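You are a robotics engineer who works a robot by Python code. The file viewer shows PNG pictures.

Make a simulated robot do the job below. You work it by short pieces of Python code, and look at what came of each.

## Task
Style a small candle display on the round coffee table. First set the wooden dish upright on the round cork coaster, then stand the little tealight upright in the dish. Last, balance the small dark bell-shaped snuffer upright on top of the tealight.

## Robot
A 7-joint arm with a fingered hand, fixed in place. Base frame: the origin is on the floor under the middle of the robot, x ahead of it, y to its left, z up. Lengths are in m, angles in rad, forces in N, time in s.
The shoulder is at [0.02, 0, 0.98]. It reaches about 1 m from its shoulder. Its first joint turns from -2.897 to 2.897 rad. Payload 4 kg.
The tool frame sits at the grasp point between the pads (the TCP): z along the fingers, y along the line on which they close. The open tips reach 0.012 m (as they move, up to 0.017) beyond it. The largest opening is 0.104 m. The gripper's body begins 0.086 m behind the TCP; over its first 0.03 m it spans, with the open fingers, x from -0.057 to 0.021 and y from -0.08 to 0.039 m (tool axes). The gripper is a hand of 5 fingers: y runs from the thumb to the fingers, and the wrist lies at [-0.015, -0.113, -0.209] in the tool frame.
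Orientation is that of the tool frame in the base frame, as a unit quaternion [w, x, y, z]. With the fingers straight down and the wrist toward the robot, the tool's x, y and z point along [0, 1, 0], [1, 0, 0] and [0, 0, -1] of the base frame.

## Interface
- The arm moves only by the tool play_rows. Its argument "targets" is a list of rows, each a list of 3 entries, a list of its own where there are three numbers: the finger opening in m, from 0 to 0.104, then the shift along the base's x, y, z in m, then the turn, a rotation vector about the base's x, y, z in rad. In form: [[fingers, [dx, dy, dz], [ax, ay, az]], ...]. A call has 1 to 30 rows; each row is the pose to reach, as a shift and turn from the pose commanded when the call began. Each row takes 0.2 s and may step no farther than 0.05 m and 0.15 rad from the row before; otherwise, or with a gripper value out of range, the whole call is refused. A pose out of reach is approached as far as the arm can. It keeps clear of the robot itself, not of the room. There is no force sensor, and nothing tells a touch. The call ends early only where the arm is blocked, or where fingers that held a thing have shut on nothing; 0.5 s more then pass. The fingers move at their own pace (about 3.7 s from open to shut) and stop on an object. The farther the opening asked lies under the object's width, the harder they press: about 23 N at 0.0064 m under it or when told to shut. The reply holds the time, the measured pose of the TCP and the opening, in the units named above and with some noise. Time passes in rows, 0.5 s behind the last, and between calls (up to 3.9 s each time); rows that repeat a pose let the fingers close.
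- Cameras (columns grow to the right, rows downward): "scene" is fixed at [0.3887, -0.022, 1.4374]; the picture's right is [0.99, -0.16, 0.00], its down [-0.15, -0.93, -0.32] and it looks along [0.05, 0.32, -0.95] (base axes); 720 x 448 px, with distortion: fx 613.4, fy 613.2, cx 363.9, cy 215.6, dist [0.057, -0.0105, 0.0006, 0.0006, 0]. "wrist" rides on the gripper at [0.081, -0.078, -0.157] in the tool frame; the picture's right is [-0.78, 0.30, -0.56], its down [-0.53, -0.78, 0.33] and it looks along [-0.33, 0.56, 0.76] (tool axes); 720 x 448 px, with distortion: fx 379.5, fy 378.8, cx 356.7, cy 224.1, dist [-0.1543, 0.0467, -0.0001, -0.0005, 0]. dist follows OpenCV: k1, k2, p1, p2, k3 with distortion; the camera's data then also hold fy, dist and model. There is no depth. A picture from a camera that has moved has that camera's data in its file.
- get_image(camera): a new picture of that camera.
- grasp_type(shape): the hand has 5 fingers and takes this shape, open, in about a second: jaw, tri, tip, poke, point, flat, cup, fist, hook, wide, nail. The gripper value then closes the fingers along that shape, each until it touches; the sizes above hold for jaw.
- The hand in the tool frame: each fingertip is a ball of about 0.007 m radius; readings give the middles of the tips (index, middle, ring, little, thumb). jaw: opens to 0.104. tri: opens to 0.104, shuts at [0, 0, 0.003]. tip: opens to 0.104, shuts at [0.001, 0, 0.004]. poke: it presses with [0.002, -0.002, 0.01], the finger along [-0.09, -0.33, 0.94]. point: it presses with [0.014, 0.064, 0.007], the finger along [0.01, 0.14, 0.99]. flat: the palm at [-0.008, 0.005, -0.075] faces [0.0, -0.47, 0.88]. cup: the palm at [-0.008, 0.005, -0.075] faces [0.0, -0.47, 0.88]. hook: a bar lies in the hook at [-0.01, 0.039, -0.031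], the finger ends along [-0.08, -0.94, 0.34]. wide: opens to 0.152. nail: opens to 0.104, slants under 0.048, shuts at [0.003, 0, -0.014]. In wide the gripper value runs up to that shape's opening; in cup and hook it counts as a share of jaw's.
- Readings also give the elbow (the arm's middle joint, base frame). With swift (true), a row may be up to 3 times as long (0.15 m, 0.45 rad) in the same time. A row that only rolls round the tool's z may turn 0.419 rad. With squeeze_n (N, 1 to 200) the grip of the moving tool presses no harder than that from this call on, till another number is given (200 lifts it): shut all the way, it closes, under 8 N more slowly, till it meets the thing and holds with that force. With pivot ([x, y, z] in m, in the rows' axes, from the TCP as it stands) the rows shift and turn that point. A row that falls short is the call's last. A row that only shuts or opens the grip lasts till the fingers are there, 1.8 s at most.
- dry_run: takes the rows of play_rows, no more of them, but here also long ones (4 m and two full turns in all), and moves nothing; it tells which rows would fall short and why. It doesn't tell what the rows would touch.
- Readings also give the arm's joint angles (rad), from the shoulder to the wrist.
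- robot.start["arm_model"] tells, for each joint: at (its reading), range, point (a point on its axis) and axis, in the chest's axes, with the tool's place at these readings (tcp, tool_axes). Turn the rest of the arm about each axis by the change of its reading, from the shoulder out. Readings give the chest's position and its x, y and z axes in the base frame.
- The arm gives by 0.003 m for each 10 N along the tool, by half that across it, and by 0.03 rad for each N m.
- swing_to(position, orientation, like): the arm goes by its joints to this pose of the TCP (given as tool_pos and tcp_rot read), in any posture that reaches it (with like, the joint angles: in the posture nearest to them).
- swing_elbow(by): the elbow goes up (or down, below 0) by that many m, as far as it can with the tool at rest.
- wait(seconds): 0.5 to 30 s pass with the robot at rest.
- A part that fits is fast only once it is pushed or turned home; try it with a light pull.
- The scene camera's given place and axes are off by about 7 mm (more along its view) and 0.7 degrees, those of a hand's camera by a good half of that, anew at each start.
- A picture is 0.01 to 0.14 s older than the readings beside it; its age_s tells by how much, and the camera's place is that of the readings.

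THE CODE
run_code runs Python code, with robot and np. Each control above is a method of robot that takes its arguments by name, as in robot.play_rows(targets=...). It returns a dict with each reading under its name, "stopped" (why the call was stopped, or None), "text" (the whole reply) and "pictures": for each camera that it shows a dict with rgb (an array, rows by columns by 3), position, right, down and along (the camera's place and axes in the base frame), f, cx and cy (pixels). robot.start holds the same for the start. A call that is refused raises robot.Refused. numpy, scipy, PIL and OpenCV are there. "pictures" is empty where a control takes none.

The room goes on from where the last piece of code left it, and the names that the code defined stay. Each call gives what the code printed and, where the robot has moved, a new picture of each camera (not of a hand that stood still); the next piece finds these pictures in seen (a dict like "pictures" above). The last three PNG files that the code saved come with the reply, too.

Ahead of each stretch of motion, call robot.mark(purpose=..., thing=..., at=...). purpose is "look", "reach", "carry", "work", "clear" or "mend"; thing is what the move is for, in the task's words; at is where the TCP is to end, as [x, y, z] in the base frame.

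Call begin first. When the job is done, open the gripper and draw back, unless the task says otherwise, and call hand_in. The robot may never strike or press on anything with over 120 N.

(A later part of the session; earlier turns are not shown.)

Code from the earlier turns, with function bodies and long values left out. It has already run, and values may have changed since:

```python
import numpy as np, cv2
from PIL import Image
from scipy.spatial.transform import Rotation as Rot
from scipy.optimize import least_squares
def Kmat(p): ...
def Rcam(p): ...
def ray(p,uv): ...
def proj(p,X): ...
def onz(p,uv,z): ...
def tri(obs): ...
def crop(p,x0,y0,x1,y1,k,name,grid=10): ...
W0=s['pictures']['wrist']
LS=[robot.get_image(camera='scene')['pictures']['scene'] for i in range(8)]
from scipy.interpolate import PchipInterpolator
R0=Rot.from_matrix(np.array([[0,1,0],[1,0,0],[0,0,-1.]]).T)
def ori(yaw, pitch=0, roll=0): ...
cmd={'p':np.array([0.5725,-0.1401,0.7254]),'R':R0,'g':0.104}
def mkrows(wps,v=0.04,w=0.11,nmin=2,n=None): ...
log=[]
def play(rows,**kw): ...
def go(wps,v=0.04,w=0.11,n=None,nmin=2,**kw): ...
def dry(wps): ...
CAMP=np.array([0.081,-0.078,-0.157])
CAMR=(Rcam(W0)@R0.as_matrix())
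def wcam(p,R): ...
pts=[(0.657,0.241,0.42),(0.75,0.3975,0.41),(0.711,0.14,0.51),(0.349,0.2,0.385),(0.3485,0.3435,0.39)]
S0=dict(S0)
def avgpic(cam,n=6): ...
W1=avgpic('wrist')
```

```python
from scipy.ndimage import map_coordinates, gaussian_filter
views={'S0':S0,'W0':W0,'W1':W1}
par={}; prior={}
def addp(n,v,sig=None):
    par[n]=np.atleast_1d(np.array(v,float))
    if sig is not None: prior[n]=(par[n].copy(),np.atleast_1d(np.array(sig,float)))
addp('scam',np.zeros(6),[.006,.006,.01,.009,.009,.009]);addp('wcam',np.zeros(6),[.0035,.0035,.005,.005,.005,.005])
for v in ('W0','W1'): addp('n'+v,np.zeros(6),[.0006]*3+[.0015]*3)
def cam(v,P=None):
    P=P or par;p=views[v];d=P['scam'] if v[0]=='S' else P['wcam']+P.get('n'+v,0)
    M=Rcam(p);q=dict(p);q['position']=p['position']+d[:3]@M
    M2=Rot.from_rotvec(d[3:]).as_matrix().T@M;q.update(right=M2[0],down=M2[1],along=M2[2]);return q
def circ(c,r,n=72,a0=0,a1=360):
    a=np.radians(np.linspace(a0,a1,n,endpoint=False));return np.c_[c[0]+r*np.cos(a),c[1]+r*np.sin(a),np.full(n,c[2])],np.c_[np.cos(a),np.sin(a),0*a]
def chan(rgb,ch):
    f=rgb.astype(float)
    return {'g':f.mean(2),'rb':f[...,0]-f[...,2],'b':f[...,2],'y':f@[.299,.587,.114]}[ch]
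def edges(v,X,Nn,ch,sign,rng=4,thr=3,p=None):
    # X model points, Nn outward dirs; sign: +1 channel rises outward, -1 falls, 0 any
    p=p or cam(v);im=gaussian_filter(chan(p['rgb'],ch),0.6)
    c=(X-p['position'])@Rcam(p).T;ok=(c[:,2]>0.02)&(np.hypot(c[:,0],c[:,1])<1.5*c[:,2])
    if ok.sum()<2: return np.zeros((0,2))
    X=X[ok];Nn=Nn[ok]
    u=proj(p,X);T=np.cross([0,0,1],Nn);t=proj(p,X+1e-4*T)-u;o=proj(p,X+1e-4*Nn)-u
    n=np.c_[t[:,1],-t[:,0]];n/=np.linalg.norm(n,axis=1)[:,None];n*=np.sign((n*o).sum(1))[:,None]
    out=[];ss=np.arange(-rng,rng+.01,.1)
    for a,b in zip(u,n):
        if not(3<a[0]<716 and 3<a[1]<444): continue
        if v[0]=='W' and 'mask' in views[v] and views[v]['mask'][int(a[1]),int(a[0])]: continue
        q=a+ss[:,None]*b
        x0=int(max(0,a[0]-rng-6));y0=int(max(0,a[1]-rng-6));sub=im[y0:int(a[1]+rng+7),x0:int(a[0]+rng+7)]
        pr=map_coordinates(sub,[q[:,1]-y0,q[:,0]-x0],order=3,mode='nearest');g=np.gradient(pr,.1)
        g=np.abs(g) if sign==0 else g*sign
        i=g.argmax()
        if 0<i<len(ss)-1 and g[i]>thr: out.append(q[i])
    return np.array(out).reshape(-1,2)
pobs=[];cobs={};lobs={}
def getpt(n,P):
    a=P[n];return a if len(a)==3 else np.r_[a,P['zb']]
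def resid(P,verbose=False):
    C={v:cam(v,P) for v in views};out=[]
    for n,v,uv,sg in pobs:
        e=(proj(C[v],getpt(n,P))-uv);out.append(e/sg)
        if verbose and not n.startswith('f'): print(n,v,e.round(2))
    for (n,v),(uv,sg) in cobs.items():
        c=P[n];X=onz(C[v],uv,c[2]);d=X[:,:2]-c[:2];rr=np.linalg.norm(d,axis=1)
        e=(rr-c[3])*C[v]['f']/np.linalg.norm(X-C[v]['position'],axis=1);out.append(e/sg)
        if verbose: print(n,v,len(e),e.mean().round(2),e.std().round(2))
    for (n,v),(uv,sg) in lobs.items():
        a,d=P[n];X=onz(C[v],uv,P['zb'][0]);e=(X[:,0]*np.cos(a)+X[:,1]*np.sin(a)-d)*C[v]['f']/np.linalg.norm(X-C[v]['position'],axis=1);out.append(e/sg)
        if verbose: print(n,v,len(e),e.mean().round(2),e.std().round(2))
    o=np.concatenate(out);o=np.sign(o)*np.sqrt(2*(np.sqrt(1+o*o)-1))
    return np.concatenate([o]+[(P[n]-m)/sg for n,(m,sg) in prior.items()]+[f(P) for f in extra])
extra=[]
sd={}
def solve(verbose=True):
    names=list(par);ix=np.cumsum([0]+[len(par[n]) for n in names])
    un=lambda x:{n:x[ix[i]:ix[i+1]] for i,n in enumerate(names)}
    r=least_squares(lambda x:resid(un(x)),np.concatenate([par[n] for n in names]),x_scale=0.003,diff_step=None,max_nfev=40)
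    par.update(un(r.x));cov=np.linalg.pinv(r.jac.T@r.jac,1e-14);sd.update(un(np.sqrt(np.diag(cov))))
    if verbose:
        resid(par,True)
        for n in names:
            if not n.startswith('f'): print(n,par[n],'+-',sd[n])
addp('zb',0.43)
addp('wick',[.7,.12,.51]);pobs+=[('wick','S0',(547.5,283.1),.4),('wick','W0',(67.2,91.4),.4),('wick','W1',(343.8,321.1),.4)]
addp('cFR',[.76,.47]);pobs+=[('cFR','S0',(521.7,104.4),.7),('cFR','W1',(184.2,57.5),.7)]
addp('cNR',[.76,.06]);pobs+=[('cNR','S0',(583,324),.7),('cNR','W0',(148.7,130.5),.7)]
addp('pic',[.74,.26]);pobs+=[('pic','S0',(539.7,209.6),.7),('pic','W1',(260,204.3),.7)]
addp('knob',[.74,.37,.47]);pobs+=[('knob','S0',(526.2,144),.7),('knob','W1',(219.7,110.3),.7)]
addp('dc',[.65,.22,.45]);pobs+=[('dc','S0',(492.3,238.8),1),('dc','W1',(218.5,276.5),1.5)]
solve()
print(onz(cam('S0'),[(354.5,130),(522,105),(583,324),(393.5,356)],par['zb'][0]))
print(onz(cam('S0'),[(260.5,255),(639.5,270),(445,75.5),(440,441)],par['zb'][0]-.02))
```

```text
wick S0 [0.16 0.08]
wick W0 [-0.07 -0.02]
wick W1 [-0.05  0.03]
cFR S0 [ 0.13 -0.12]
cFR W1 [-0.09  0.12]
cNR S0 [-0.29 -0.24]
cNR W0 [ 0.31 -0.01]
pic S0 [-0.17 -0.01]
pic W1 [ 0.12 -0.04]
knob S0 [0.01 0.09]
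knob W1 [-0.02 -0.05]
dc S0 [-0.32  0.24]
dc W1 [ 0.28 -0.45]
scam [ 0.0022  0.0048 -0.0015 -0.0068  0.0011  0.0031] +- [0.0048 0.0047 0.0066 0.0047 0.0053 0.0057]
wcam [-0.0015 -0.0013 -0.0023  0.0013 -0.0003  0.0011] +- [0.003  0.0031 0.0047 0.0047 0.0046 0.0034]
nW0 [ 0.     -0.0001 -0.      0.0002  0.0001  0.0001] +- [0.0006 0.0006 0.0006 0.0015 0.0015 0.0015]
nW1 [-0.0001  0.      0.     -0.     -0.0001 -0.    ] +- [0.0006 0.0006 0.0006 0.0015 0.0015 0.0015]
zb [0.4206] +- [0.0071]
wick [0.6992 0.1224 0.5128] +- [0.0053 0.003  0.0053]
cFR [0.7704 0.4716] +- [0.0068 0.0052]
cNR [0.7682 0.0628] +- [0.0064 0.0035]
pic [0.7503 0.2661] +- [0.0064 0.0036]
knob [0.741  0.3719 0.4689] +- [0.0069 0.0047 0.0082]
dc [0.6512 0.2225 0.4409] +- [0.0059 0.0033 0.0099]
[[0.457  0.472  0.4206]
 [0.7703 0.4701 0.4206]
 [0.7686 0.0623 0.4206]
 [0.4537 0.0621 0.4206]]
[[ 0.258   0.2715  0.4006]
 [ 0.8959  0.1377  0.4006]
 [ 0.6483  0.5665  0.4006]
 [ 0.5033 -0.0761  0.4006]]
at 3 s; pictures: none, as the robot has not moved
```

```python
def polymask(polys):
    m=np.zeros((448,720),np.uint8)
    for p in polys: cv2.fillPoly(m,[np.array(p,np.int32)],1)
    return m
HM=polymask([[(295,448),(295,405),(325,372),(375,345),(395,305),(420,280),(410,255),(358,222),(362,195),(400,175),(470,155),(520,160),(720,300),(720,448)]])
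W0['mask']=HM;W1['mask']=HM
def addcirc(n,v,ch,sign,rng=3,sg=.7,N=48,a0=0,a1=360,thr=3):
    c=par[n];X,Nn=circ(c[:3],c[3],N,a0,a1);uv=edges(v,X,Nn,ch,sign,rng,thr)
    if len(uv)>2: cobs[(n,v)]=(uv,sg)
def addline(n,v,t0,t1,ch,sign,rng=3,sg=.7,N=12,thr=2):
    a,d=par[n];nn=np.array([np.cos(a),np.sin(a),0]);tt=np.array([-nn[1],nn[0],0])
    X=nn*d+np.linspace(t0,t1,N)[:,None]*tt+[0,0,par['zb'][0]];uv=edges(v,X,np.tile(nn,(N,1)),ch,sign,rng,thr)
    if len(uv)>2: lobs[(n,v)]=(uv,sg)
def show(v,name,box=(0,0,720,448),k=2,more=None,pts=True):
    p=cam(v);x0,y0,x1,y1=box
    a=cv2.resize(np.ascontiguousarray(p['rgb'][y0:y1,x0:x1]),None,fx=k,fy=k,interpolation=cv2.INTER_CUBIC)
    f=lambda u:(int((u[0]-x0+.5)*k),int((u[1]-y0+.5)*k))
    if pts:
      for D in (cobs,lobs):
        for (n,vv),(uv,sg) in D.items():
            if vv==v:
                for u in uv: cv2.circle(a,f(u),2,(255,0,0),-1)
    if more is not None:
        for u in np.atleast_2d(proj(p,more)):
            if np.abs(u).max()<2000: cv2.circle(a,f(u),1,(0,255,0),-1)
    Image.fromarray(a).save(name)
def fitc(X):
    A=np.c_[2*X[:,:2],np.ones(len(X))];b=(X[:,:2]**2).sum(1);c=np.linalg.lstsq(A,b,rcond=None)[0];return c[0],c[1],np.sqrt(c[2]+c[0]**2+c[1]**2)
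c=fitc(onz(cam('S0'),[(260.5,255),(639.5,270),(445,75.5),(440,441)],.40));print(c)
addp('table',[c[0],c[1],.40,c[2]])
addp('dish',[.6512,.2225,.441,.046])
X,_=tri([(cam('S0'),(554,279)),(cam('W0'),(62.5,71.5)),(cam('W1'),(363,318))]);print(X,_)
addp('jar',[X[0],X[1],X[2],.0405])
addp('lR',[0,.769]);addp('lF',[np.pi/2,.471]);addp('lL',[0,.455]);addp('lN',[np.pi/2,.0622])
for it,rng in enumerate((5,2.5)):
    for v in views:
        addcirc('table',v,'rb',1,rng+2,1.,120)
        addcirc('jar',v,'y',1,rng,.7,36,thr=8)
        if v!='W0':
            addcirc('dish',v,'rb',-1,rng,.7,36)
            addline('lR',v,.41,.465,'y',-1,rng,N=5);addline('lF',v,-.76,-.47,'y',-1,rng)
    solve(it==1)
for v in views: show(v,v+'.png')
```

```text
(np.float64(0.5851514441347198), np.float64(0.24337028575215142), np.float64(0.32908622852777364))
[0.6981 0.1228 0.5439] [array([-1.1, -0.4]), array([ 1.9, -0.4]), array([ 0.1, -0.1])]
wick S0 [-0.01  0.06]
wick W0 [-0.05  0.06]
wick W1 [ 0.06 -0.07]
cFR S0 [-0.21 -0.29]
cFR W1 [0.15 0.14]
cNR S0 [-0.22 -0.2 ]
cNR W0 [0.25 0.  ]
pic S0 [-0.39 -0.17]
pic W1 [0.32 0.01]
knob S0 [-0.02 -0.11]
knob W1 [0.02 0.06]
dc S0 [-0.42  0.32]
dc W1 [ 0.36 -0.6 ]
table S0 117 0.01 0.1
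jar S0 36 -0.0 0.12
dish S0 36 0.02 0.2
table W0 41 -0.01 0.1
jar W0 36 -0.0 0.18
table W1 37 0.06 0.59
jar W1 23 0.02 0.16
dish W1 36 -0.01 0.14
lR S0 5 -0.1 0.07
lF S0 12 -0.0 0.14
lR W1 5 0.07 0.08
lF W1 8 -0.0 0.15
scam [ 0.0025  0.0044 -0.0016 -0.0065  0.0017  0.0045] +- [0.0035 0.0032 0.005  0.0024 0.0028 0.0044]
wcam [-0.0023 -0.0013 -0.0032  0.003   0.003   0.0011] +- [0.0028 0.0027 0.0043 0.0033 0.0027 0.003 ]
nW0 [ 0.0001 -0.0001 -0.0001  0.0002  0.0002 -0.0001] +- [0.0006 0.0006 0.0006 0.0014 0.0014 0.0014]
nW1 [-0.0001  0.0001  0.0001  0.      0.0001  0.0002] +- [0.0006 0.0006 0.0006 0.0014 0.0014 0.0013]
zb [0.422] +- [0.0059]
wick [0.6997 0.1225 0.5132] +- [0.0046 0.0029 0.0049]
cFR [0.7708 0.4714] +- [0.0057 0.0045]
cNR [0.7686 0.0626] +- [0.0053 0.0032]
pic [0.7506 0.2662] +- [0.0053 0.0033]
knob [0.743  0.3731 0.4673] +- [0.0059 0.0042 0.0072]
dc [0.6523 0.2228 0.4401] +- [0.0053 0.0032 0.0094]
table [0.5884 0.2482 0.3883 0.3331] +- [0.0042 0.003  0.0058 0.0024]
dish [0.6516 0.2227 0.4457 0.0471] +- [0.0044 0.0029 0.0053 0.0004]
jar [0.7004 0.1224 0.5442 0.0408] +- [0.0046 0.0028 0.0048 0.0003]
lR [-0.0001  0.7707] +- [0.0184 0.0094]
lF [1.5672 0.4748] +- [0.0054 0.0045]
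lL [  37.2874 -258.3143] +- [0. 0.]
lN [-262.0642  265.6055] +- [0. 0.]
at 3 s; pictures: S0.png, W0.png, W1.png
```

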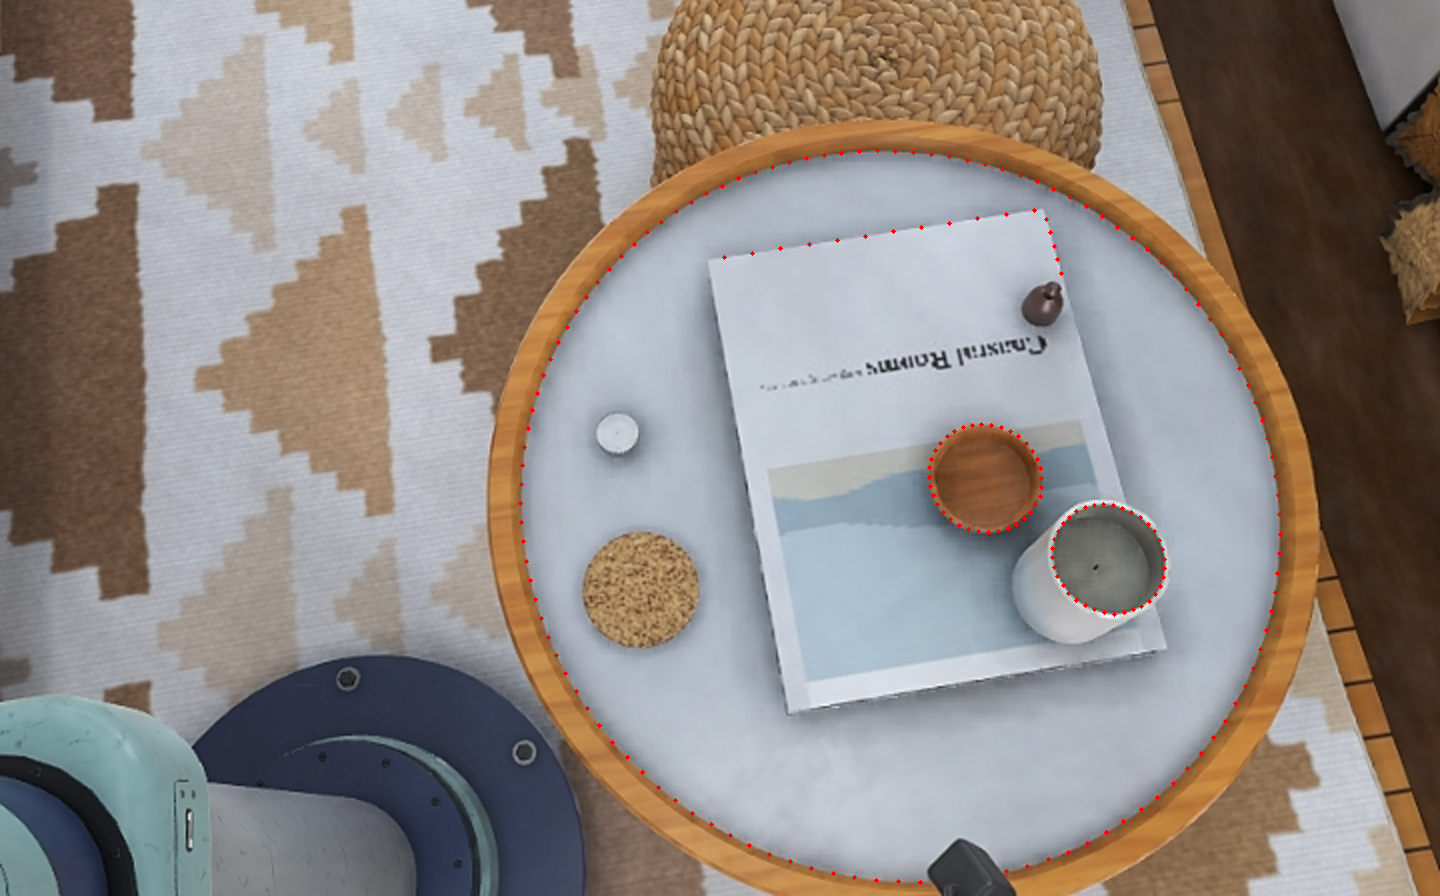

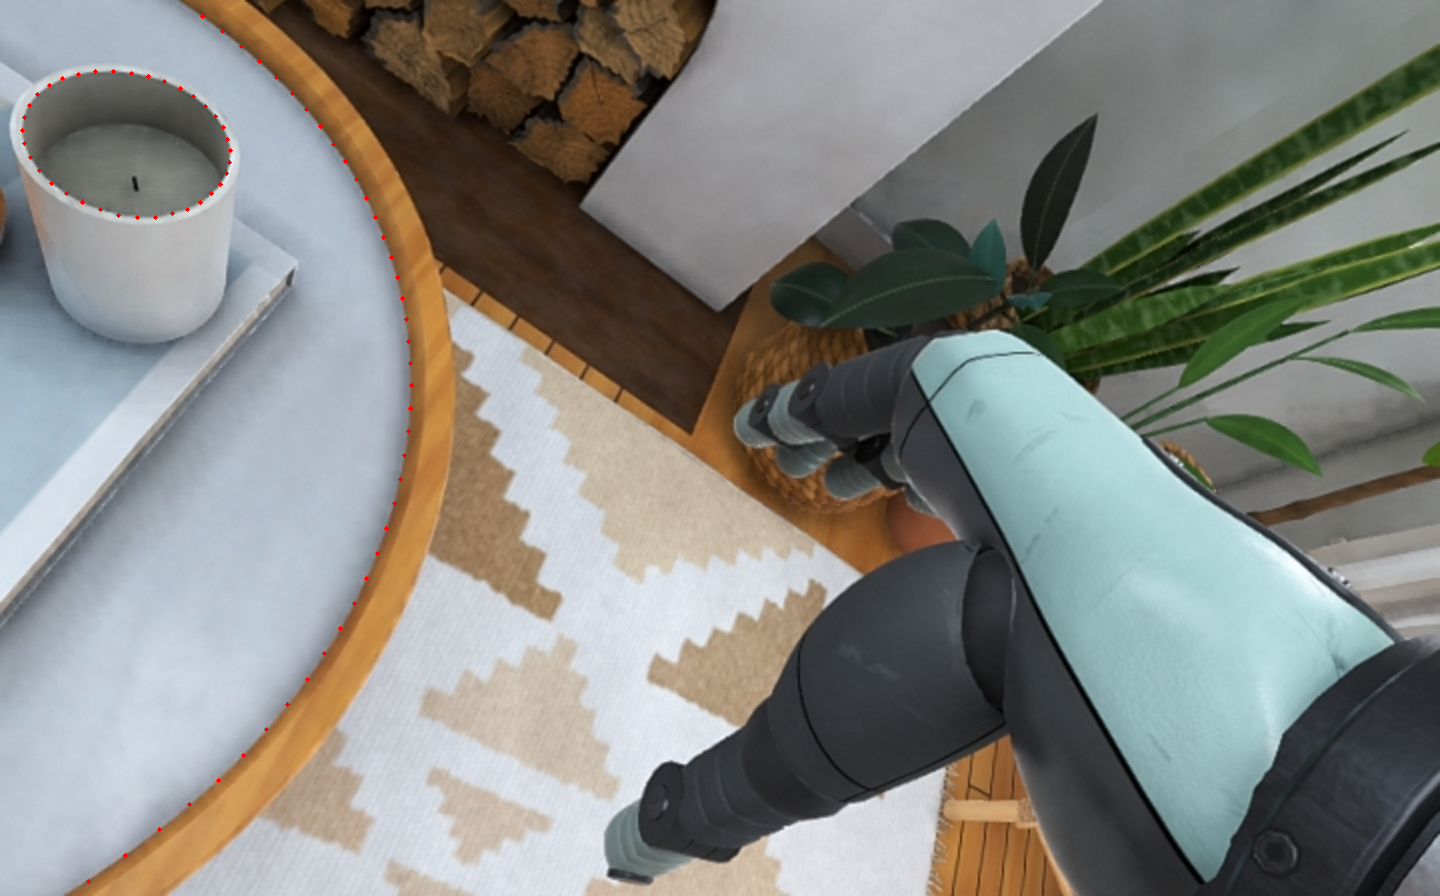

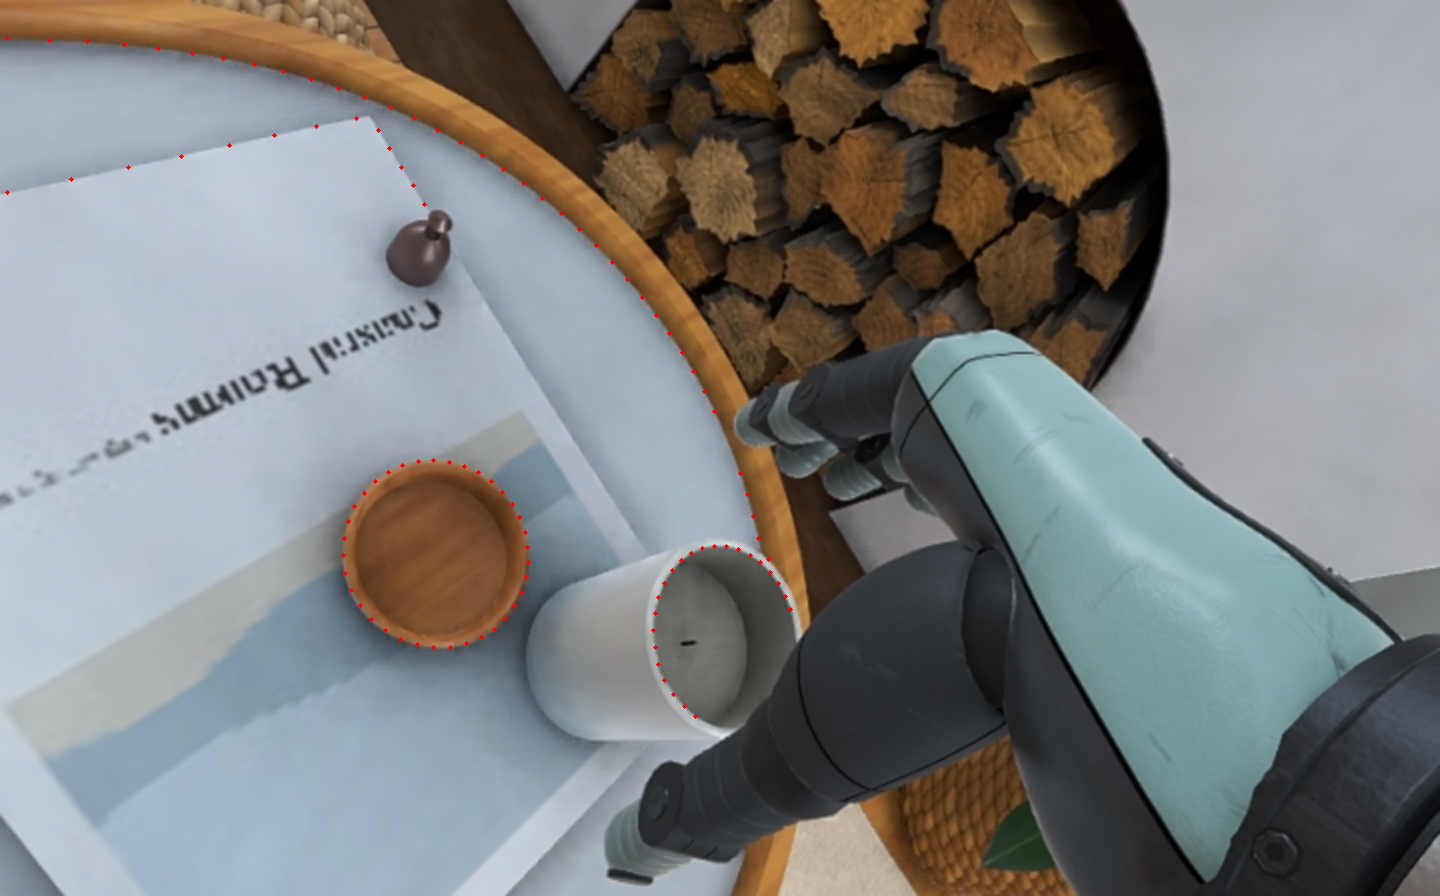

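```python
par.pop('lL');par.pop('lN')
def tipsdraw(v,r,name,box,k,p=None):
    p=p or cam(v);x0,y0,x1,y1=box
    a=cv2.resize(np.ascontiguousarray(p['rgb'][y0:y1,x0:x1]),None,fx=k,fy=k,interpolation=cv2.INTER_CUBIC)
    q=r['tcp_rot'];Rm=Rot.from_quat([q[1],q[2],q[3],q[0]])
    for pp,col in ((views[v],(255,0,0)),(p,(0,255,0))):
      for t in r['fingertips']:
        X=np.array(r['tool_pos'])+Rm.apply(t);d=X-pp['position'];d/=np.linalg.norm(d)
        e1=np.cross(d,[0,0,1]);e1/=np.linalg.norm(e1);e2=np.cross(d,e1);an=np.linspace(0,6.283,40)
        U=proj(pp,X+0.007*(np.cos(an)[:,None]*e1+np.sin(an)[:,None]*e2))
        cv2.polylines(a,[((U-[x0,y0]+.5)*k).astype(np.int32)],True,col,1)
    Image.fromarray(a).save(name)
tipsdraw('W1',log[0]['r'],'a.png',(350,175,480,275),9)
tipsdraw('W1',log[0]['r'],'b.png',(280,370,380,448),10)
```

```text
at 3 s; pictures: a.png, b.png
```

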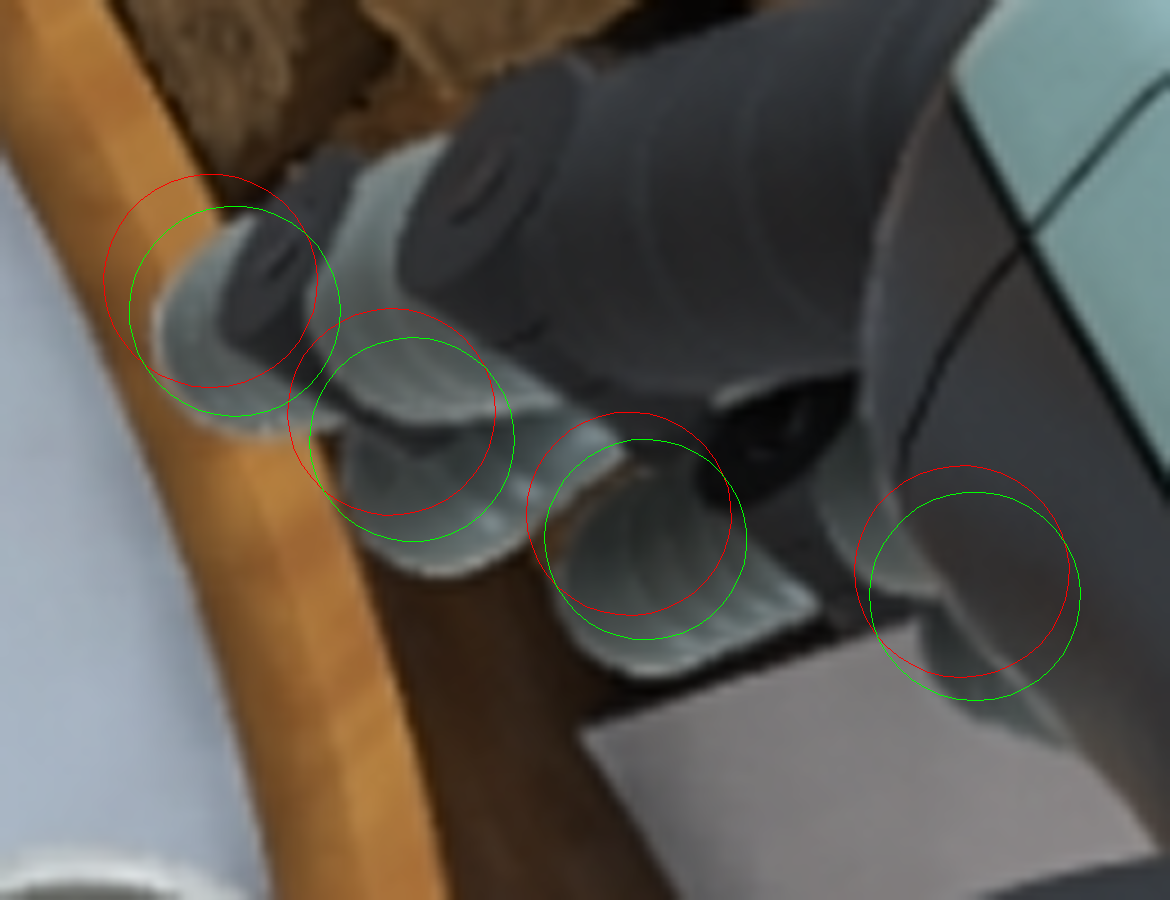

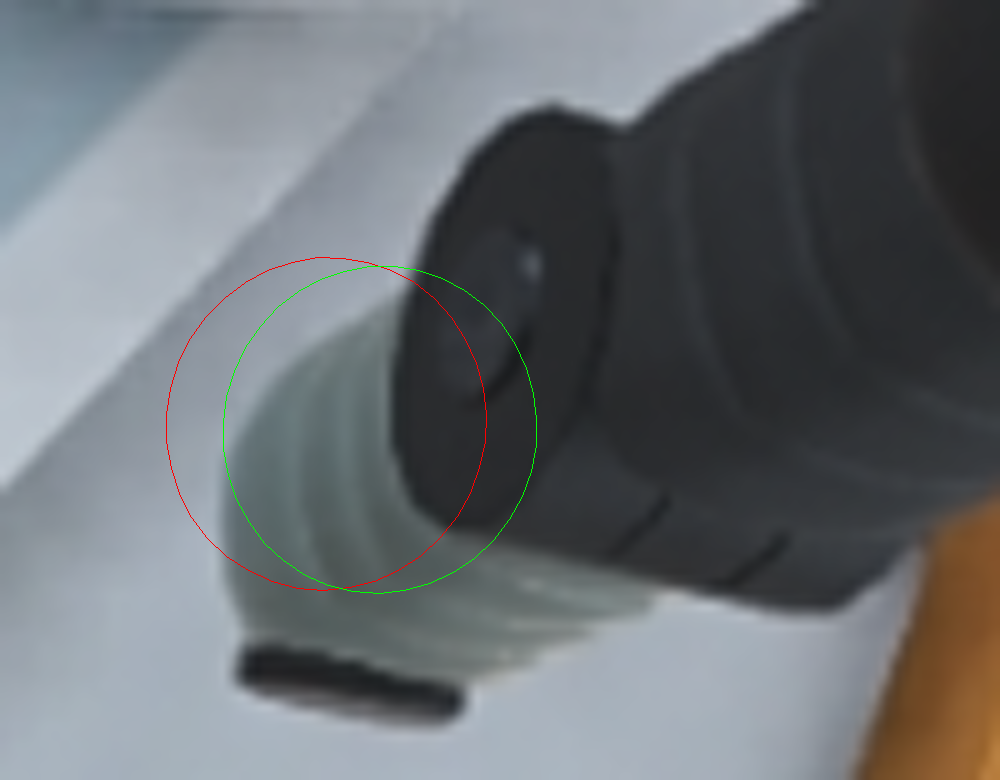

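```python
tipobs=[]
def addtips(v,r,d):
    q=r['tcp_rot'];Rm=Rot.from_quat([q[1],q[2],q[3],q[0]])
    for i,(uv,sg) in d.items(): tipobs.append((v,np.array(r['tool_pos'])+Rm.apply(r['fingertips'][i]),np.array(uv),sg))
def tipres(P):
    Q={'wcam':P['wcam']}
    return np.concatenate([(proj(cam(v,Q),X)-uv)/sg for v,X,uv,sg in tipobs])
addtips('W1',log[0]['r'],{0:((378.2,211.2),1.5),1:((398.4,227.4),1.5),2:((422.3,238.7),1.5),4:((317.5,420),3)})
extra.append(tipres)
pobs[:]=[o for o in pobs if o[0]!='dc'];par.pop('dc')
solve();print(tipres(par))
zt=par['table'][2]
print(onz(cam('S0'),(308.2,215.9),zt+.015),onz(cam('S0'),(320.3,294.5),zt+.005))
```

```text
wick S0 [-0.01  0.06]
wick W0 [-0.05  0.06]
wick W1 [ 0.06 -0.07]
cFR S0 [-0.22 -0.29]
cFR W1 [0.16 0.14]
cNR S0 [-0.21 -0.23]
cNR W0 [0.25 0.02]
pic S0 [-0.39 -0.16]
pic W1 [0.31 0.  ]
knob S0 [-0.02 -0.1 ]
knob W1 [0.02 0.06]
table S0 117 0.01 0.1
jar S0 36 0.0 0.12
dish S0 36 0.02 0.2
table W0 41 -0.01 0.1
jar W0 36 -0.01 0.19
table W1 37 0.06 0.59
jar W1 23 0.02 0.16
dish W1 36 -0.02 0.14
lR S0 5 -0.09 0.07
lF S0 12 -0.0 0.14
lR W1 5 0.07 0.08
lF W1 8 0.0 0.15
scam [ 0.0042  0.0037 -0.0012 -0.0063  0.0015  0.0029] +- [0.0027 0.0026 0.003  0.0023 0.0026 0.0037]
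wcam [-0.0033 -0.003  -0.0006  0.0042  0.0024 -0.0002] +- [0.0007 0.0008 0.0022 0.0029 0.0025 0.0024]
nW0 [ 0.0001 -0.0001 -0.0002  0.0002  0.0002 -0.0001] +- [0.0006 0.0006 0.0006 0.0014 0.0014 0.0013]
nW1 [-0.0001  0.0001  0.0001  0.      0.0001  0.0002] +- [0.0006 0.0006 0.0006 0.0014 0.0014 0.0013]
zb [0.4185] +- [0.0038]
wick [0.7026 0.1242 0.5101] +- [0.0022 0.0011 0.0027]
cFR [0.7734 0.4746] +- [0.0034 0.0027]
cNR [0.7719 0.0643] +- [0.0028 0.0015]
pic [0.7535 0.2685] +- [0.003  0.0015]
knob [0.7456 0.3758 0.4639] +- [0.004  0.0027 0.0058]
table [0.5908 0.2502 0.3846 0.3342] +- [0.0021 0.0015 0.0036 0.0018]
dish [0.6541 0.2247 0.4424 0.0472] +- [0.0022 0.0011 0.0031 0.0003]
jar [0.7032 0.1242 0.5412 0.0409] +- [0.0021 0.001  0.0025 0.0002]
lR [0.0016 0.7741] +- [0.0182 0.0083]
lF [1.569  0.4766] +- [0.0048 0.0041]
[-0.4646  0.8157 -0.7119 -0.4141  0.8154 -0.4745  0.4602 -0.2186]
[0.3523 0.3305 0.3996] [0.3528 0.1889 0.3896]
at 3 s; pictures: none, as the robot has not moved
```

```python
Rd=ori(32,0,8)
tgt=np.r_[par['dish'][:2],par['zb'][0]+0.0135]-Rd.apply([-0.005,0,0.003]);print(tgt)
robot.mark(purpose='reach',thing='wooden dish',at=[float(x) for x in tgt])
r=robot.grasp_type(shape='wide');print(r['text']);cmd['g']=0.152
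r=go([(tgt+[-0.008,0.0,0.145],ori(31,0,8),0.13),(tgt+[0,0,0.05],Rd,0.118)],v=0.03)
```

```text
[0.6513 0.2293 0.4342]
time: 3.8
tool_pos: [0.6209, 0.1791, 0.6599]
tcp_rot: [0.028, 0.529, 0.848, -0.019]
opening: 0.1509
shape: wide
fingertips: [[0.0057, 0.0813, -0.0137], [-0.0109, 0.0817, -0.0117], [-0.0276, 0.0801, -0.0152], [-0.0454, 0.0767, -0.035], [0.0013, -0.0836, -0.0137]]
joint angles: [-0.178, 0.977, 0.103, 1.611, -0.105, -0.087, -0.164]
elbow: [0.3319, 0.0562, 1.1911]
chest position: [0.0013, -0.0008, 0.9807]
chest axes: [[1.0, 0.0, 0.0], [0.0, 1.0, 0.0], [0.0, 0.0, 1.0]]
time: 6.2
tool_pos: [0.6516, 0.2278, 0.4842]
tcp_rot: [0.06, 0.485, 0.872, -0.033]
opening: 0.1196
shape: wide
fingertips: [[0.0053, 0.0659, -0.0006], [-0.0107, 0.0645, 0.0006], [-0.0266, 0.0663, -0.0041], [-0.0426, 0.0636, -0.0241], [0.0009, -0.066, -0.0019]]
joint angles: [-0.314, 1.443, 0.023, 1.203, -0.105, -0.162, -0.183]
elbow: [0.376, 0.1172, 1.0284]
joints allow a turn about the tool's z of: [1.92, -1.571]
chest position: [0.0013, -0.0008, 0.9807]
chest axes: [[1.0, 0.0, 0.0], [0.0, 1.0, 0.0], [0.0, 0.0, 1.0]]
stopped None cmd [0.6513 0.2293 0.4842] dp [ 0.0003 -0.0015 -0.    ] dR [ 0.0025  0.0008 -0.0028]
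at 6 s; pictures: scene, wrist
```

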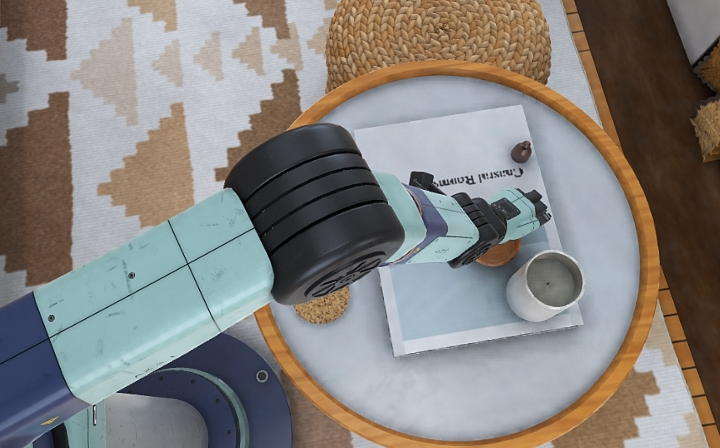

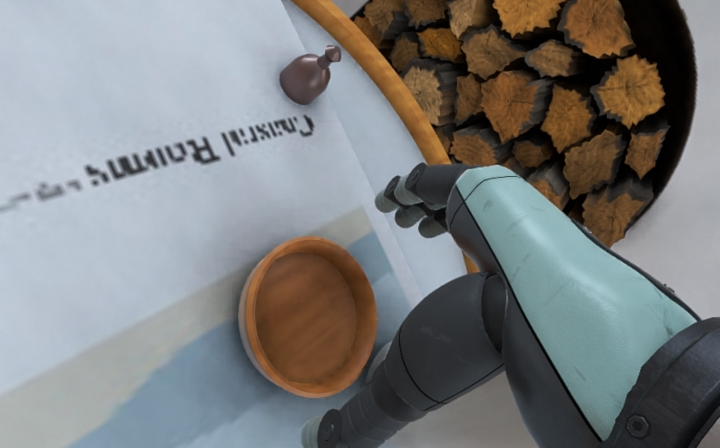

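```python
def newview(n,mask=None):
    W=avgpic('wrist');W['log']=log[-1];W['mask']=HM if mask is None else mask;views[n]=W
    addp('n'+n,np.zeros(6),[.0006]*3+[.0015]*3);return W
W2=newview('W2')
d=par['dish']
show('W2','a.png',(220,220,400,410),5,np.r_[circ(d[:3],d[3])[0]])
crop(W2,265,30,355,145,9,'b.png')
def ortho(v,x0,x1,y0,y1,z,res=0.0005):
    p=cam(v);xs=np.arange(x0,x1,res);ys=np.arange(y1,y0,-res);X,Y=np.meshgrid(xs,ys)
    U=proj(p,np.c_[X.ravel(),Y.ravel(),np.full(X.size,z)]).reshape(*X.shape,2).astype(np.float32)
    return cv2.remap(p['rgb'],U[...,0],U[...,1],cv2.INTER_CUBIC)
Image.fromarray(np.vstack([ortho(v,.48,.79,.25,.37,par['zb'][0],.0003) for v in ('S0','W1','W2')])).save('c.png')
```

```text
at 6 s; pictures: a.png, b.png, c.png
```

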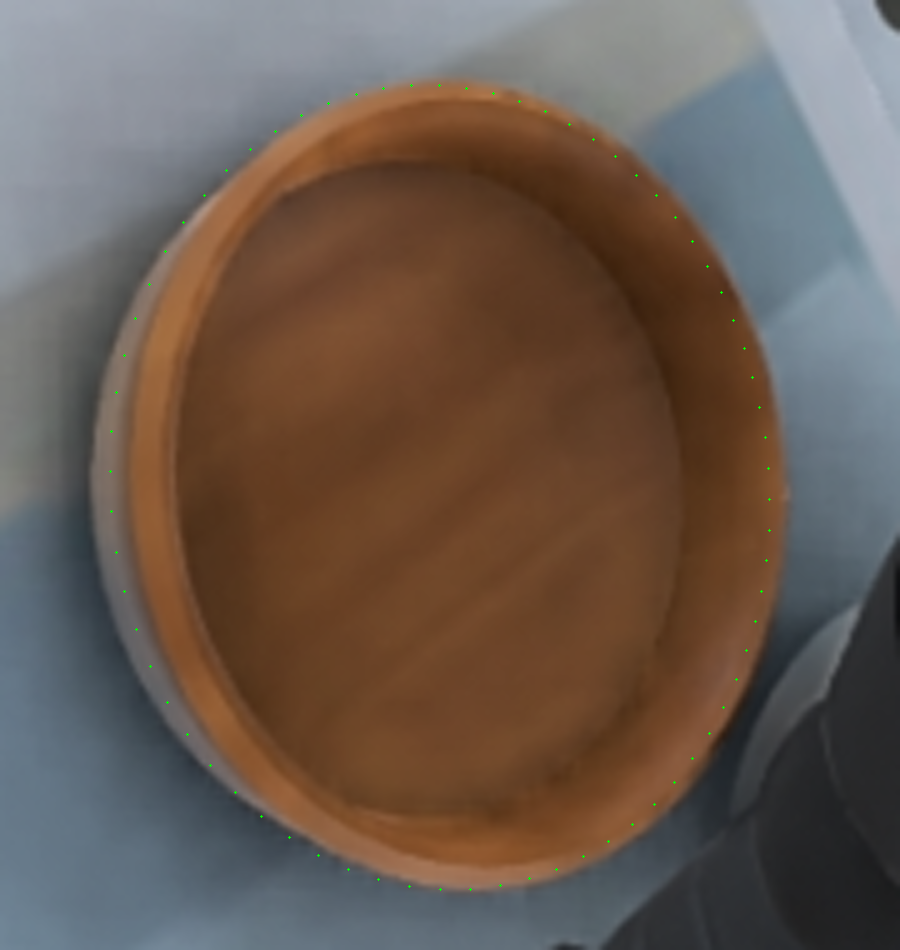

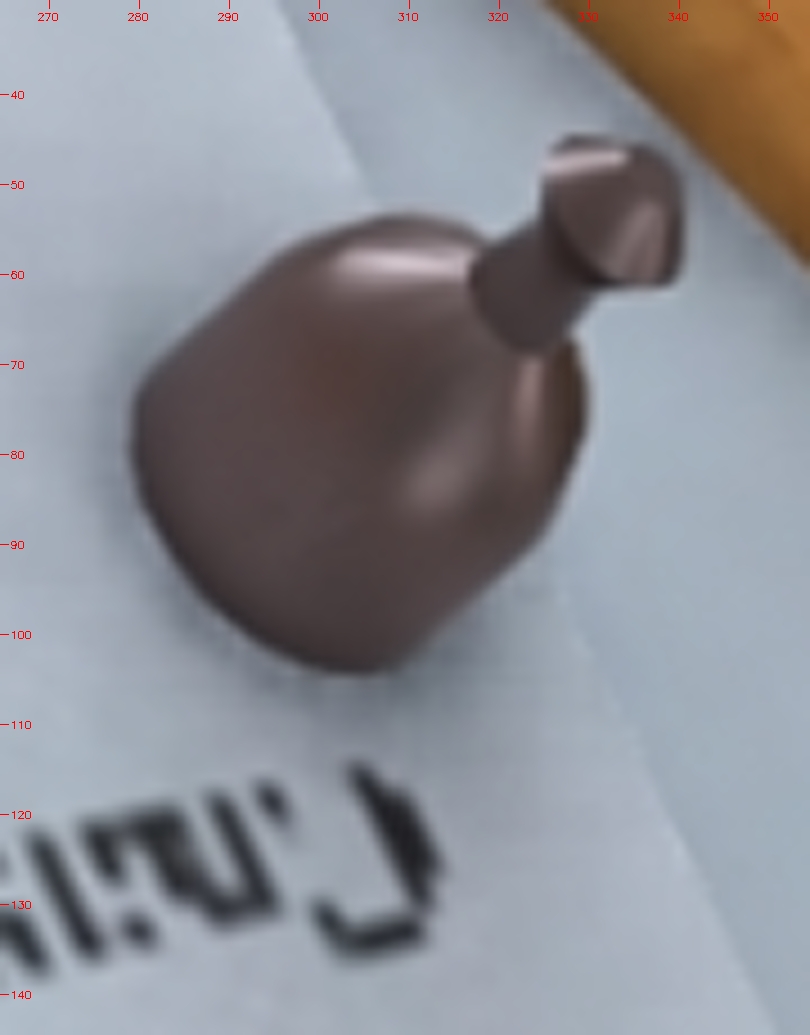

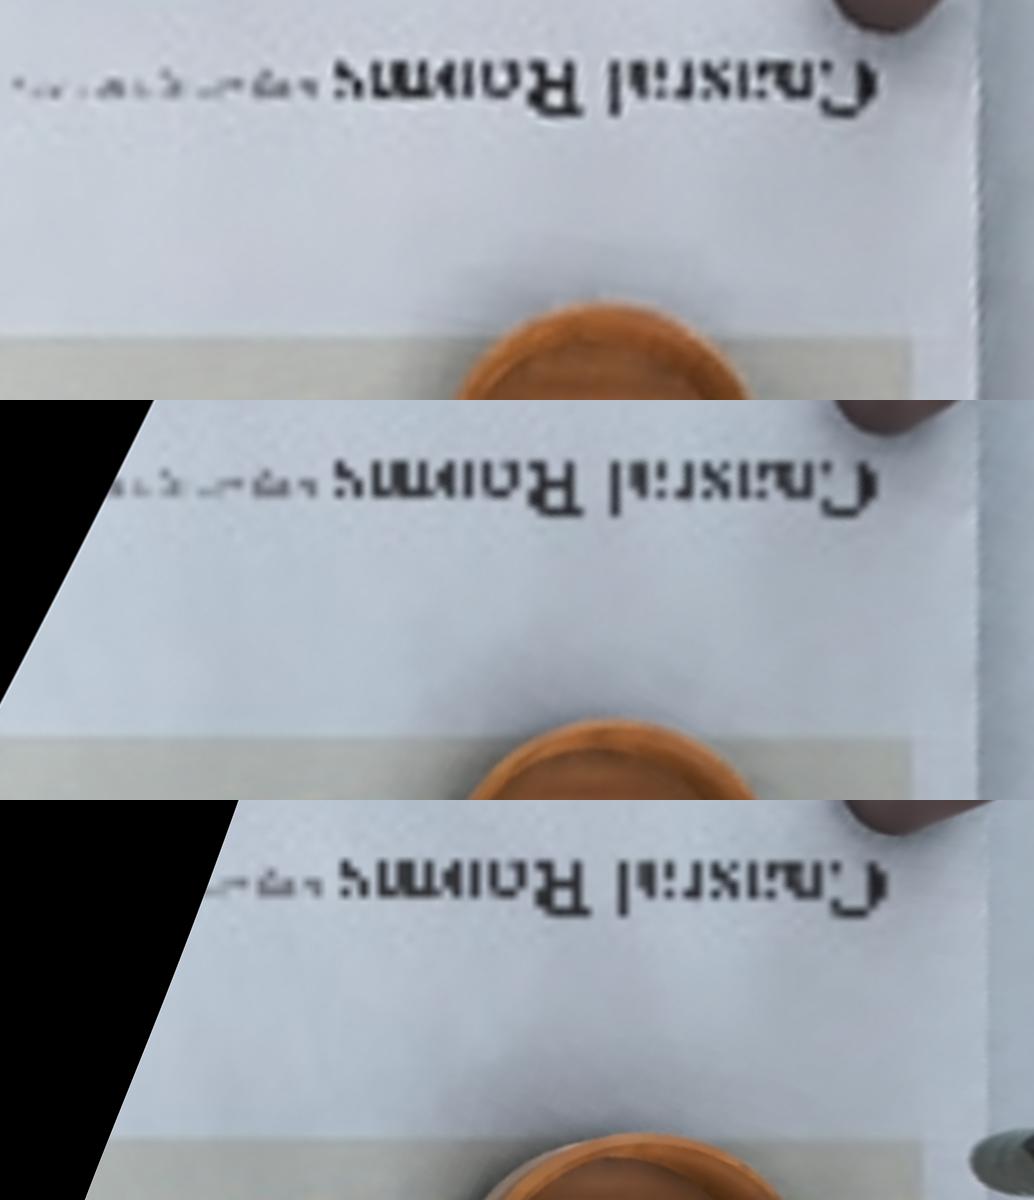

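```python
FP={'f%d'%i:(x,0.3445) for i,x in enumerate((0.567,0.592,0.62,0.648,0.676,0.704,0.733))}
zref=par['zb'][0];TM={}
for n,(x,y) in FP.items():
    TM[n]=gaussian_filter(ortho('W1',x-.014,x+.0139,y-.0119,y+.012,zref,.0002).mean(2),3).astype(np.float32)
    addp(n,[x,y]);pobs.append((n,'W1',proj(cam('W1'),[x,y,zref]),.3))
def addtext(v):
    for n in FP:
        x,y=par[n];z=par['zb'][0];u=proj(cam(v),[x,y,z])
        if not(10<u[0]<710 and 10<u[1]<438): continue
        A=gaussian_filter(ortho(v,x-.020,x+.0199,y-.0179,y+.018,z,.0002).mean(2),3).astype(np.float32)
        m=cv2.matchTemplate(A,TM[n],cv2.TM_CCOEFF_NORMED);j,i=np.unravel_index(m.argmax(),m.shape)
        print(v,n,round(float(m.max()),2),i-30,j-30,end='; ')
        if m.max()>.85: pobs.append((n,v,proj(cam(v),[x+(i-30)*.0002,y-(j-30)*.0002,z]),.3))
addtext('S0');addtext('W2')
addcirc('table','W2','rb',1,6,1.,180);addcirc('dish','W2','rb',-1,6,1.,36)
solve(False)
addcirc('table','W2','rb',1,3,1.,180);addcirc('dish','W2','rb',-1,3,1.,36)
solve()
```

```text
S0 f0 0.99 0 1; S0 f1 0.99 0 1; S0 f2 0.99 0 0; S0 f3 0.99 0 0; S0 f4 0.99 -1 -1; S0 f5 0.99 -1 0; S0 f6 0.99 -1 -1; W2 f0 1.0 8 -1; W2 f1 1.0 9 0; W2 f2 1.0 10 0; W2 f3 1.0 11 0; W2 f4 1.0 12 0; W2 f5 1.0 13 0; W2 f6 1.0 14 1; wick S0 [0.01 0.07]
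wick W0 [-0.06  0.06]
wick W1 [ 0.06 -0.07]
cFR S0 [-0.3 -0.3]
cFR W1 [0.21 0.13]
cNR S0 [-0.2  -0.23]
cNR W0 [0.24 0.03]
pic S0 [-0.45 -0.22]
pic W1 [0.37 0.03]
knob S0 [-0.02 -0.11]
knob W1 [0.02 0.06]
table S0 117 -0.0 0.09
jar S0 36 -0.0 0.13
dish S0 36 0.06 0.21
table W0 41 -0.01 0.11
jar W0 36 0.0 0.2
table W1 37 0.11 0.57
jar W1 23 0.01 0.16
dish W1 36 -0.04 0.15
table W2 21 -0.03 0.16
dish W2 28 0.01 0.18
lR S0 5 -0.02 0.07
lF S0 12 0.04 0.13
lR W1 5 0.01 0.08
lF W1 8 -0.04 0.13
scam [ 0.0033  0.0029 -0.0003 -0.006   0.0027  0.0044] +- [0.0025 0.0025 0.0023 0.0021 0.0023 0.0031]
wcam [-0.0035 -0.0028 -0.0013  0.0055  0.0031  0.0011] +- [0.0007 0.0008 0.002  0.0026 0.002  0.0021]
nW0 [-0.     -0.0002 -0.0002  0.0003 -0.0001 -0.0001] +- [0.0006 0.0006 0.0006 0.0014 0.0013 0.0013]
nW1 [ 0.0004 -0.0001  0.0002 -0.0003  0.0007  0.0003] +- [0.0005 0.0005 0.0005 0.0012 0.0011 0.0012]
zb [0.4212] +- [0.0021]
wick [0.7022 0.1245 0.5118] +- [0.0018 0.0009 0.0021]
cFR [0.7731 0.4737] +- [0.0024 0.0015]
cNR [0.771  0.0645] +- [0.0021 0.0013]
pic [0.7529 0.2683] +- [0.0022 0.0011]
knob [0.7456 0.3755 0.4657] +- [0.0035 0.0023 0.0052]
table [0.591  0.2503 0.387  0.3334] +- [0.0017 0.001  0.0023 0.0011]
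dish [0.6537 0.2248 0.4453 0.047 ] +- [0.0017 0.0008 0.002  0.0002]
jar [0.7028 0.1244 0.5429 0.0409] +- [0.0018 0.0009 0.0019 0.0001]
lR [-0.     0.773] +- [0.0181 0.008 ]
lF [1.5678 0.4765] +- [0.0046 0.0032]
nW2 [-0.0004  0.0002 -0.0001  0.0004 -0.0004  0.    ] +- [0.0005 0.0005 0.0005 0.0012 0.0013 0.0012]
at 6 s; pictures: none, as the robot has not moved
```

```python
off=np.array([0.0005,-0.0010,-0.0002])
tgt=np.r_[par['dish'][:2],0.4345]-Rd.apply([-0.005,0,0.0035]);print(tgt)
robot.mark(purpose='reach',thing='wooden dish',at=[float(x) for x in tgt])
rows=mkrows([(tgt-off,Rd,0.110)],v=0.014)
last=rows[-1]
rows+=[[0.082,last[1],last[2]]]*2
r=play(rows,squeeze_n=10)
```

```text
[0.6509 0.2294 0.4373]
time: 8.8
tool_pos: [0.6495, 0.2306, 0.4375]
tcp_rot: [0.06, 0.485, 0.872, -0.033]
opening: 0.0816
shape: wide
fingertips: [[0.0063, 0.048, 0.0042], [-0.0116, 0.0479, 0.0042], [-0.027, 0.0488, 0.0001], [-0.0421, 0.0458, -0.0143], [0.0002, -0.0481, 0.0032]]
joint angles: [-0.321, 1.56, 0.019, 1.098, -0.101, -0.175, -0.183]
elbow: [0.3834, 0.1216, 0.9829]
joints allow a turn about the tool's z of: [1.745, -1.396]
chest position: [0.0013, -0.0008, 0.9807]
chest axes: [[1.0, 0.0, 0.0], [0.0, 1.0, 0.0], [0.0, 0.0, 1.0]]
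stopped None cmd [0.6504 0.2304 0.4375] dp [-0.0009  0.0002  0.    ] dR [ 0.0025  0.0008 -0.0028]
at 9 s; pictures: scene, wrist
```

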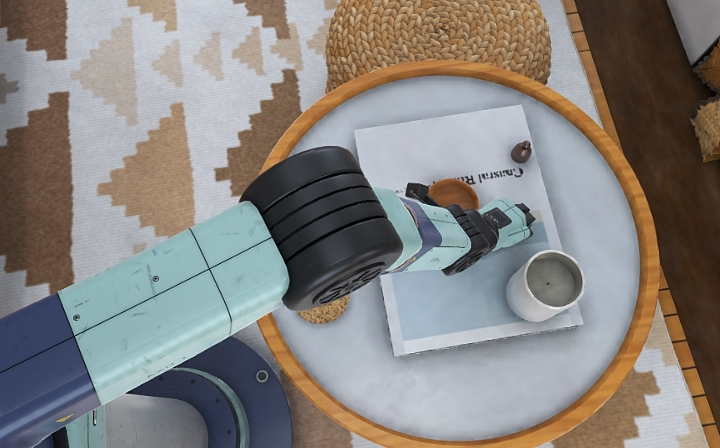

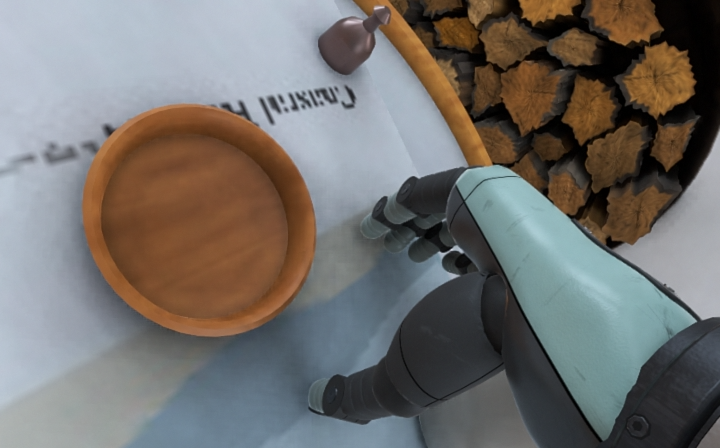

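```python
Wx=seen['wrist']
W3=newview('W3');S3=avgpic('scene')
print(np.abs(Wx['rgb'].astype(float)-W3['rgb']).mean())
addtext('W3')
crop(W3,60,80,400,448,3,'a.png',20)
crop(S3,400,150,520,250,8,'b.png')
for z in (0.4455,.455,.465):
    X=onz(cam('W3'),[(82.5,205),(185,103.5),(316,230),(215,336),(110,138),(280,150),(285,305),(120,295)],z);c=fitc(X);print(c,np.linalg.norm(X[:,:2]-c[:2],axis=1))
```

```text
0.6305596891534392
W3 f0 0.43 -4 0; W3 f1 0.47 30 24; W3 f2 0.63 -30 26; W3 f3 0.61 -2 -2; W3 f4 1.0 -2 -1; W3 f5 1.0 -2 -1; W3 f6 1.0 -1 -1; (np.float64(0.5982294415026442), np.float64(0.296888569678901), np.float64(0.046562628717497855)) [0.0466 0.0472 0.0474 0.0467 0.0464 0.0455 0.0462 0.0464]
(np.float64(0.593333563285615), np.float64(0.2957235710148089), np.float64(0.043329220174710935)) [0.0434 0.0439 0.0441 0.0435 0.0432 0.0424 0.043  0.0431]
(np.float64(0.5881800072676907), np.float64(0.29449725663155324), np.float64(0.03992563223494405)) [0.04   0.0405 0.0407 0.0401 0.0398 0.039  0.0396 0.0398]
at 9 s; pictures: a.png, b.png
```

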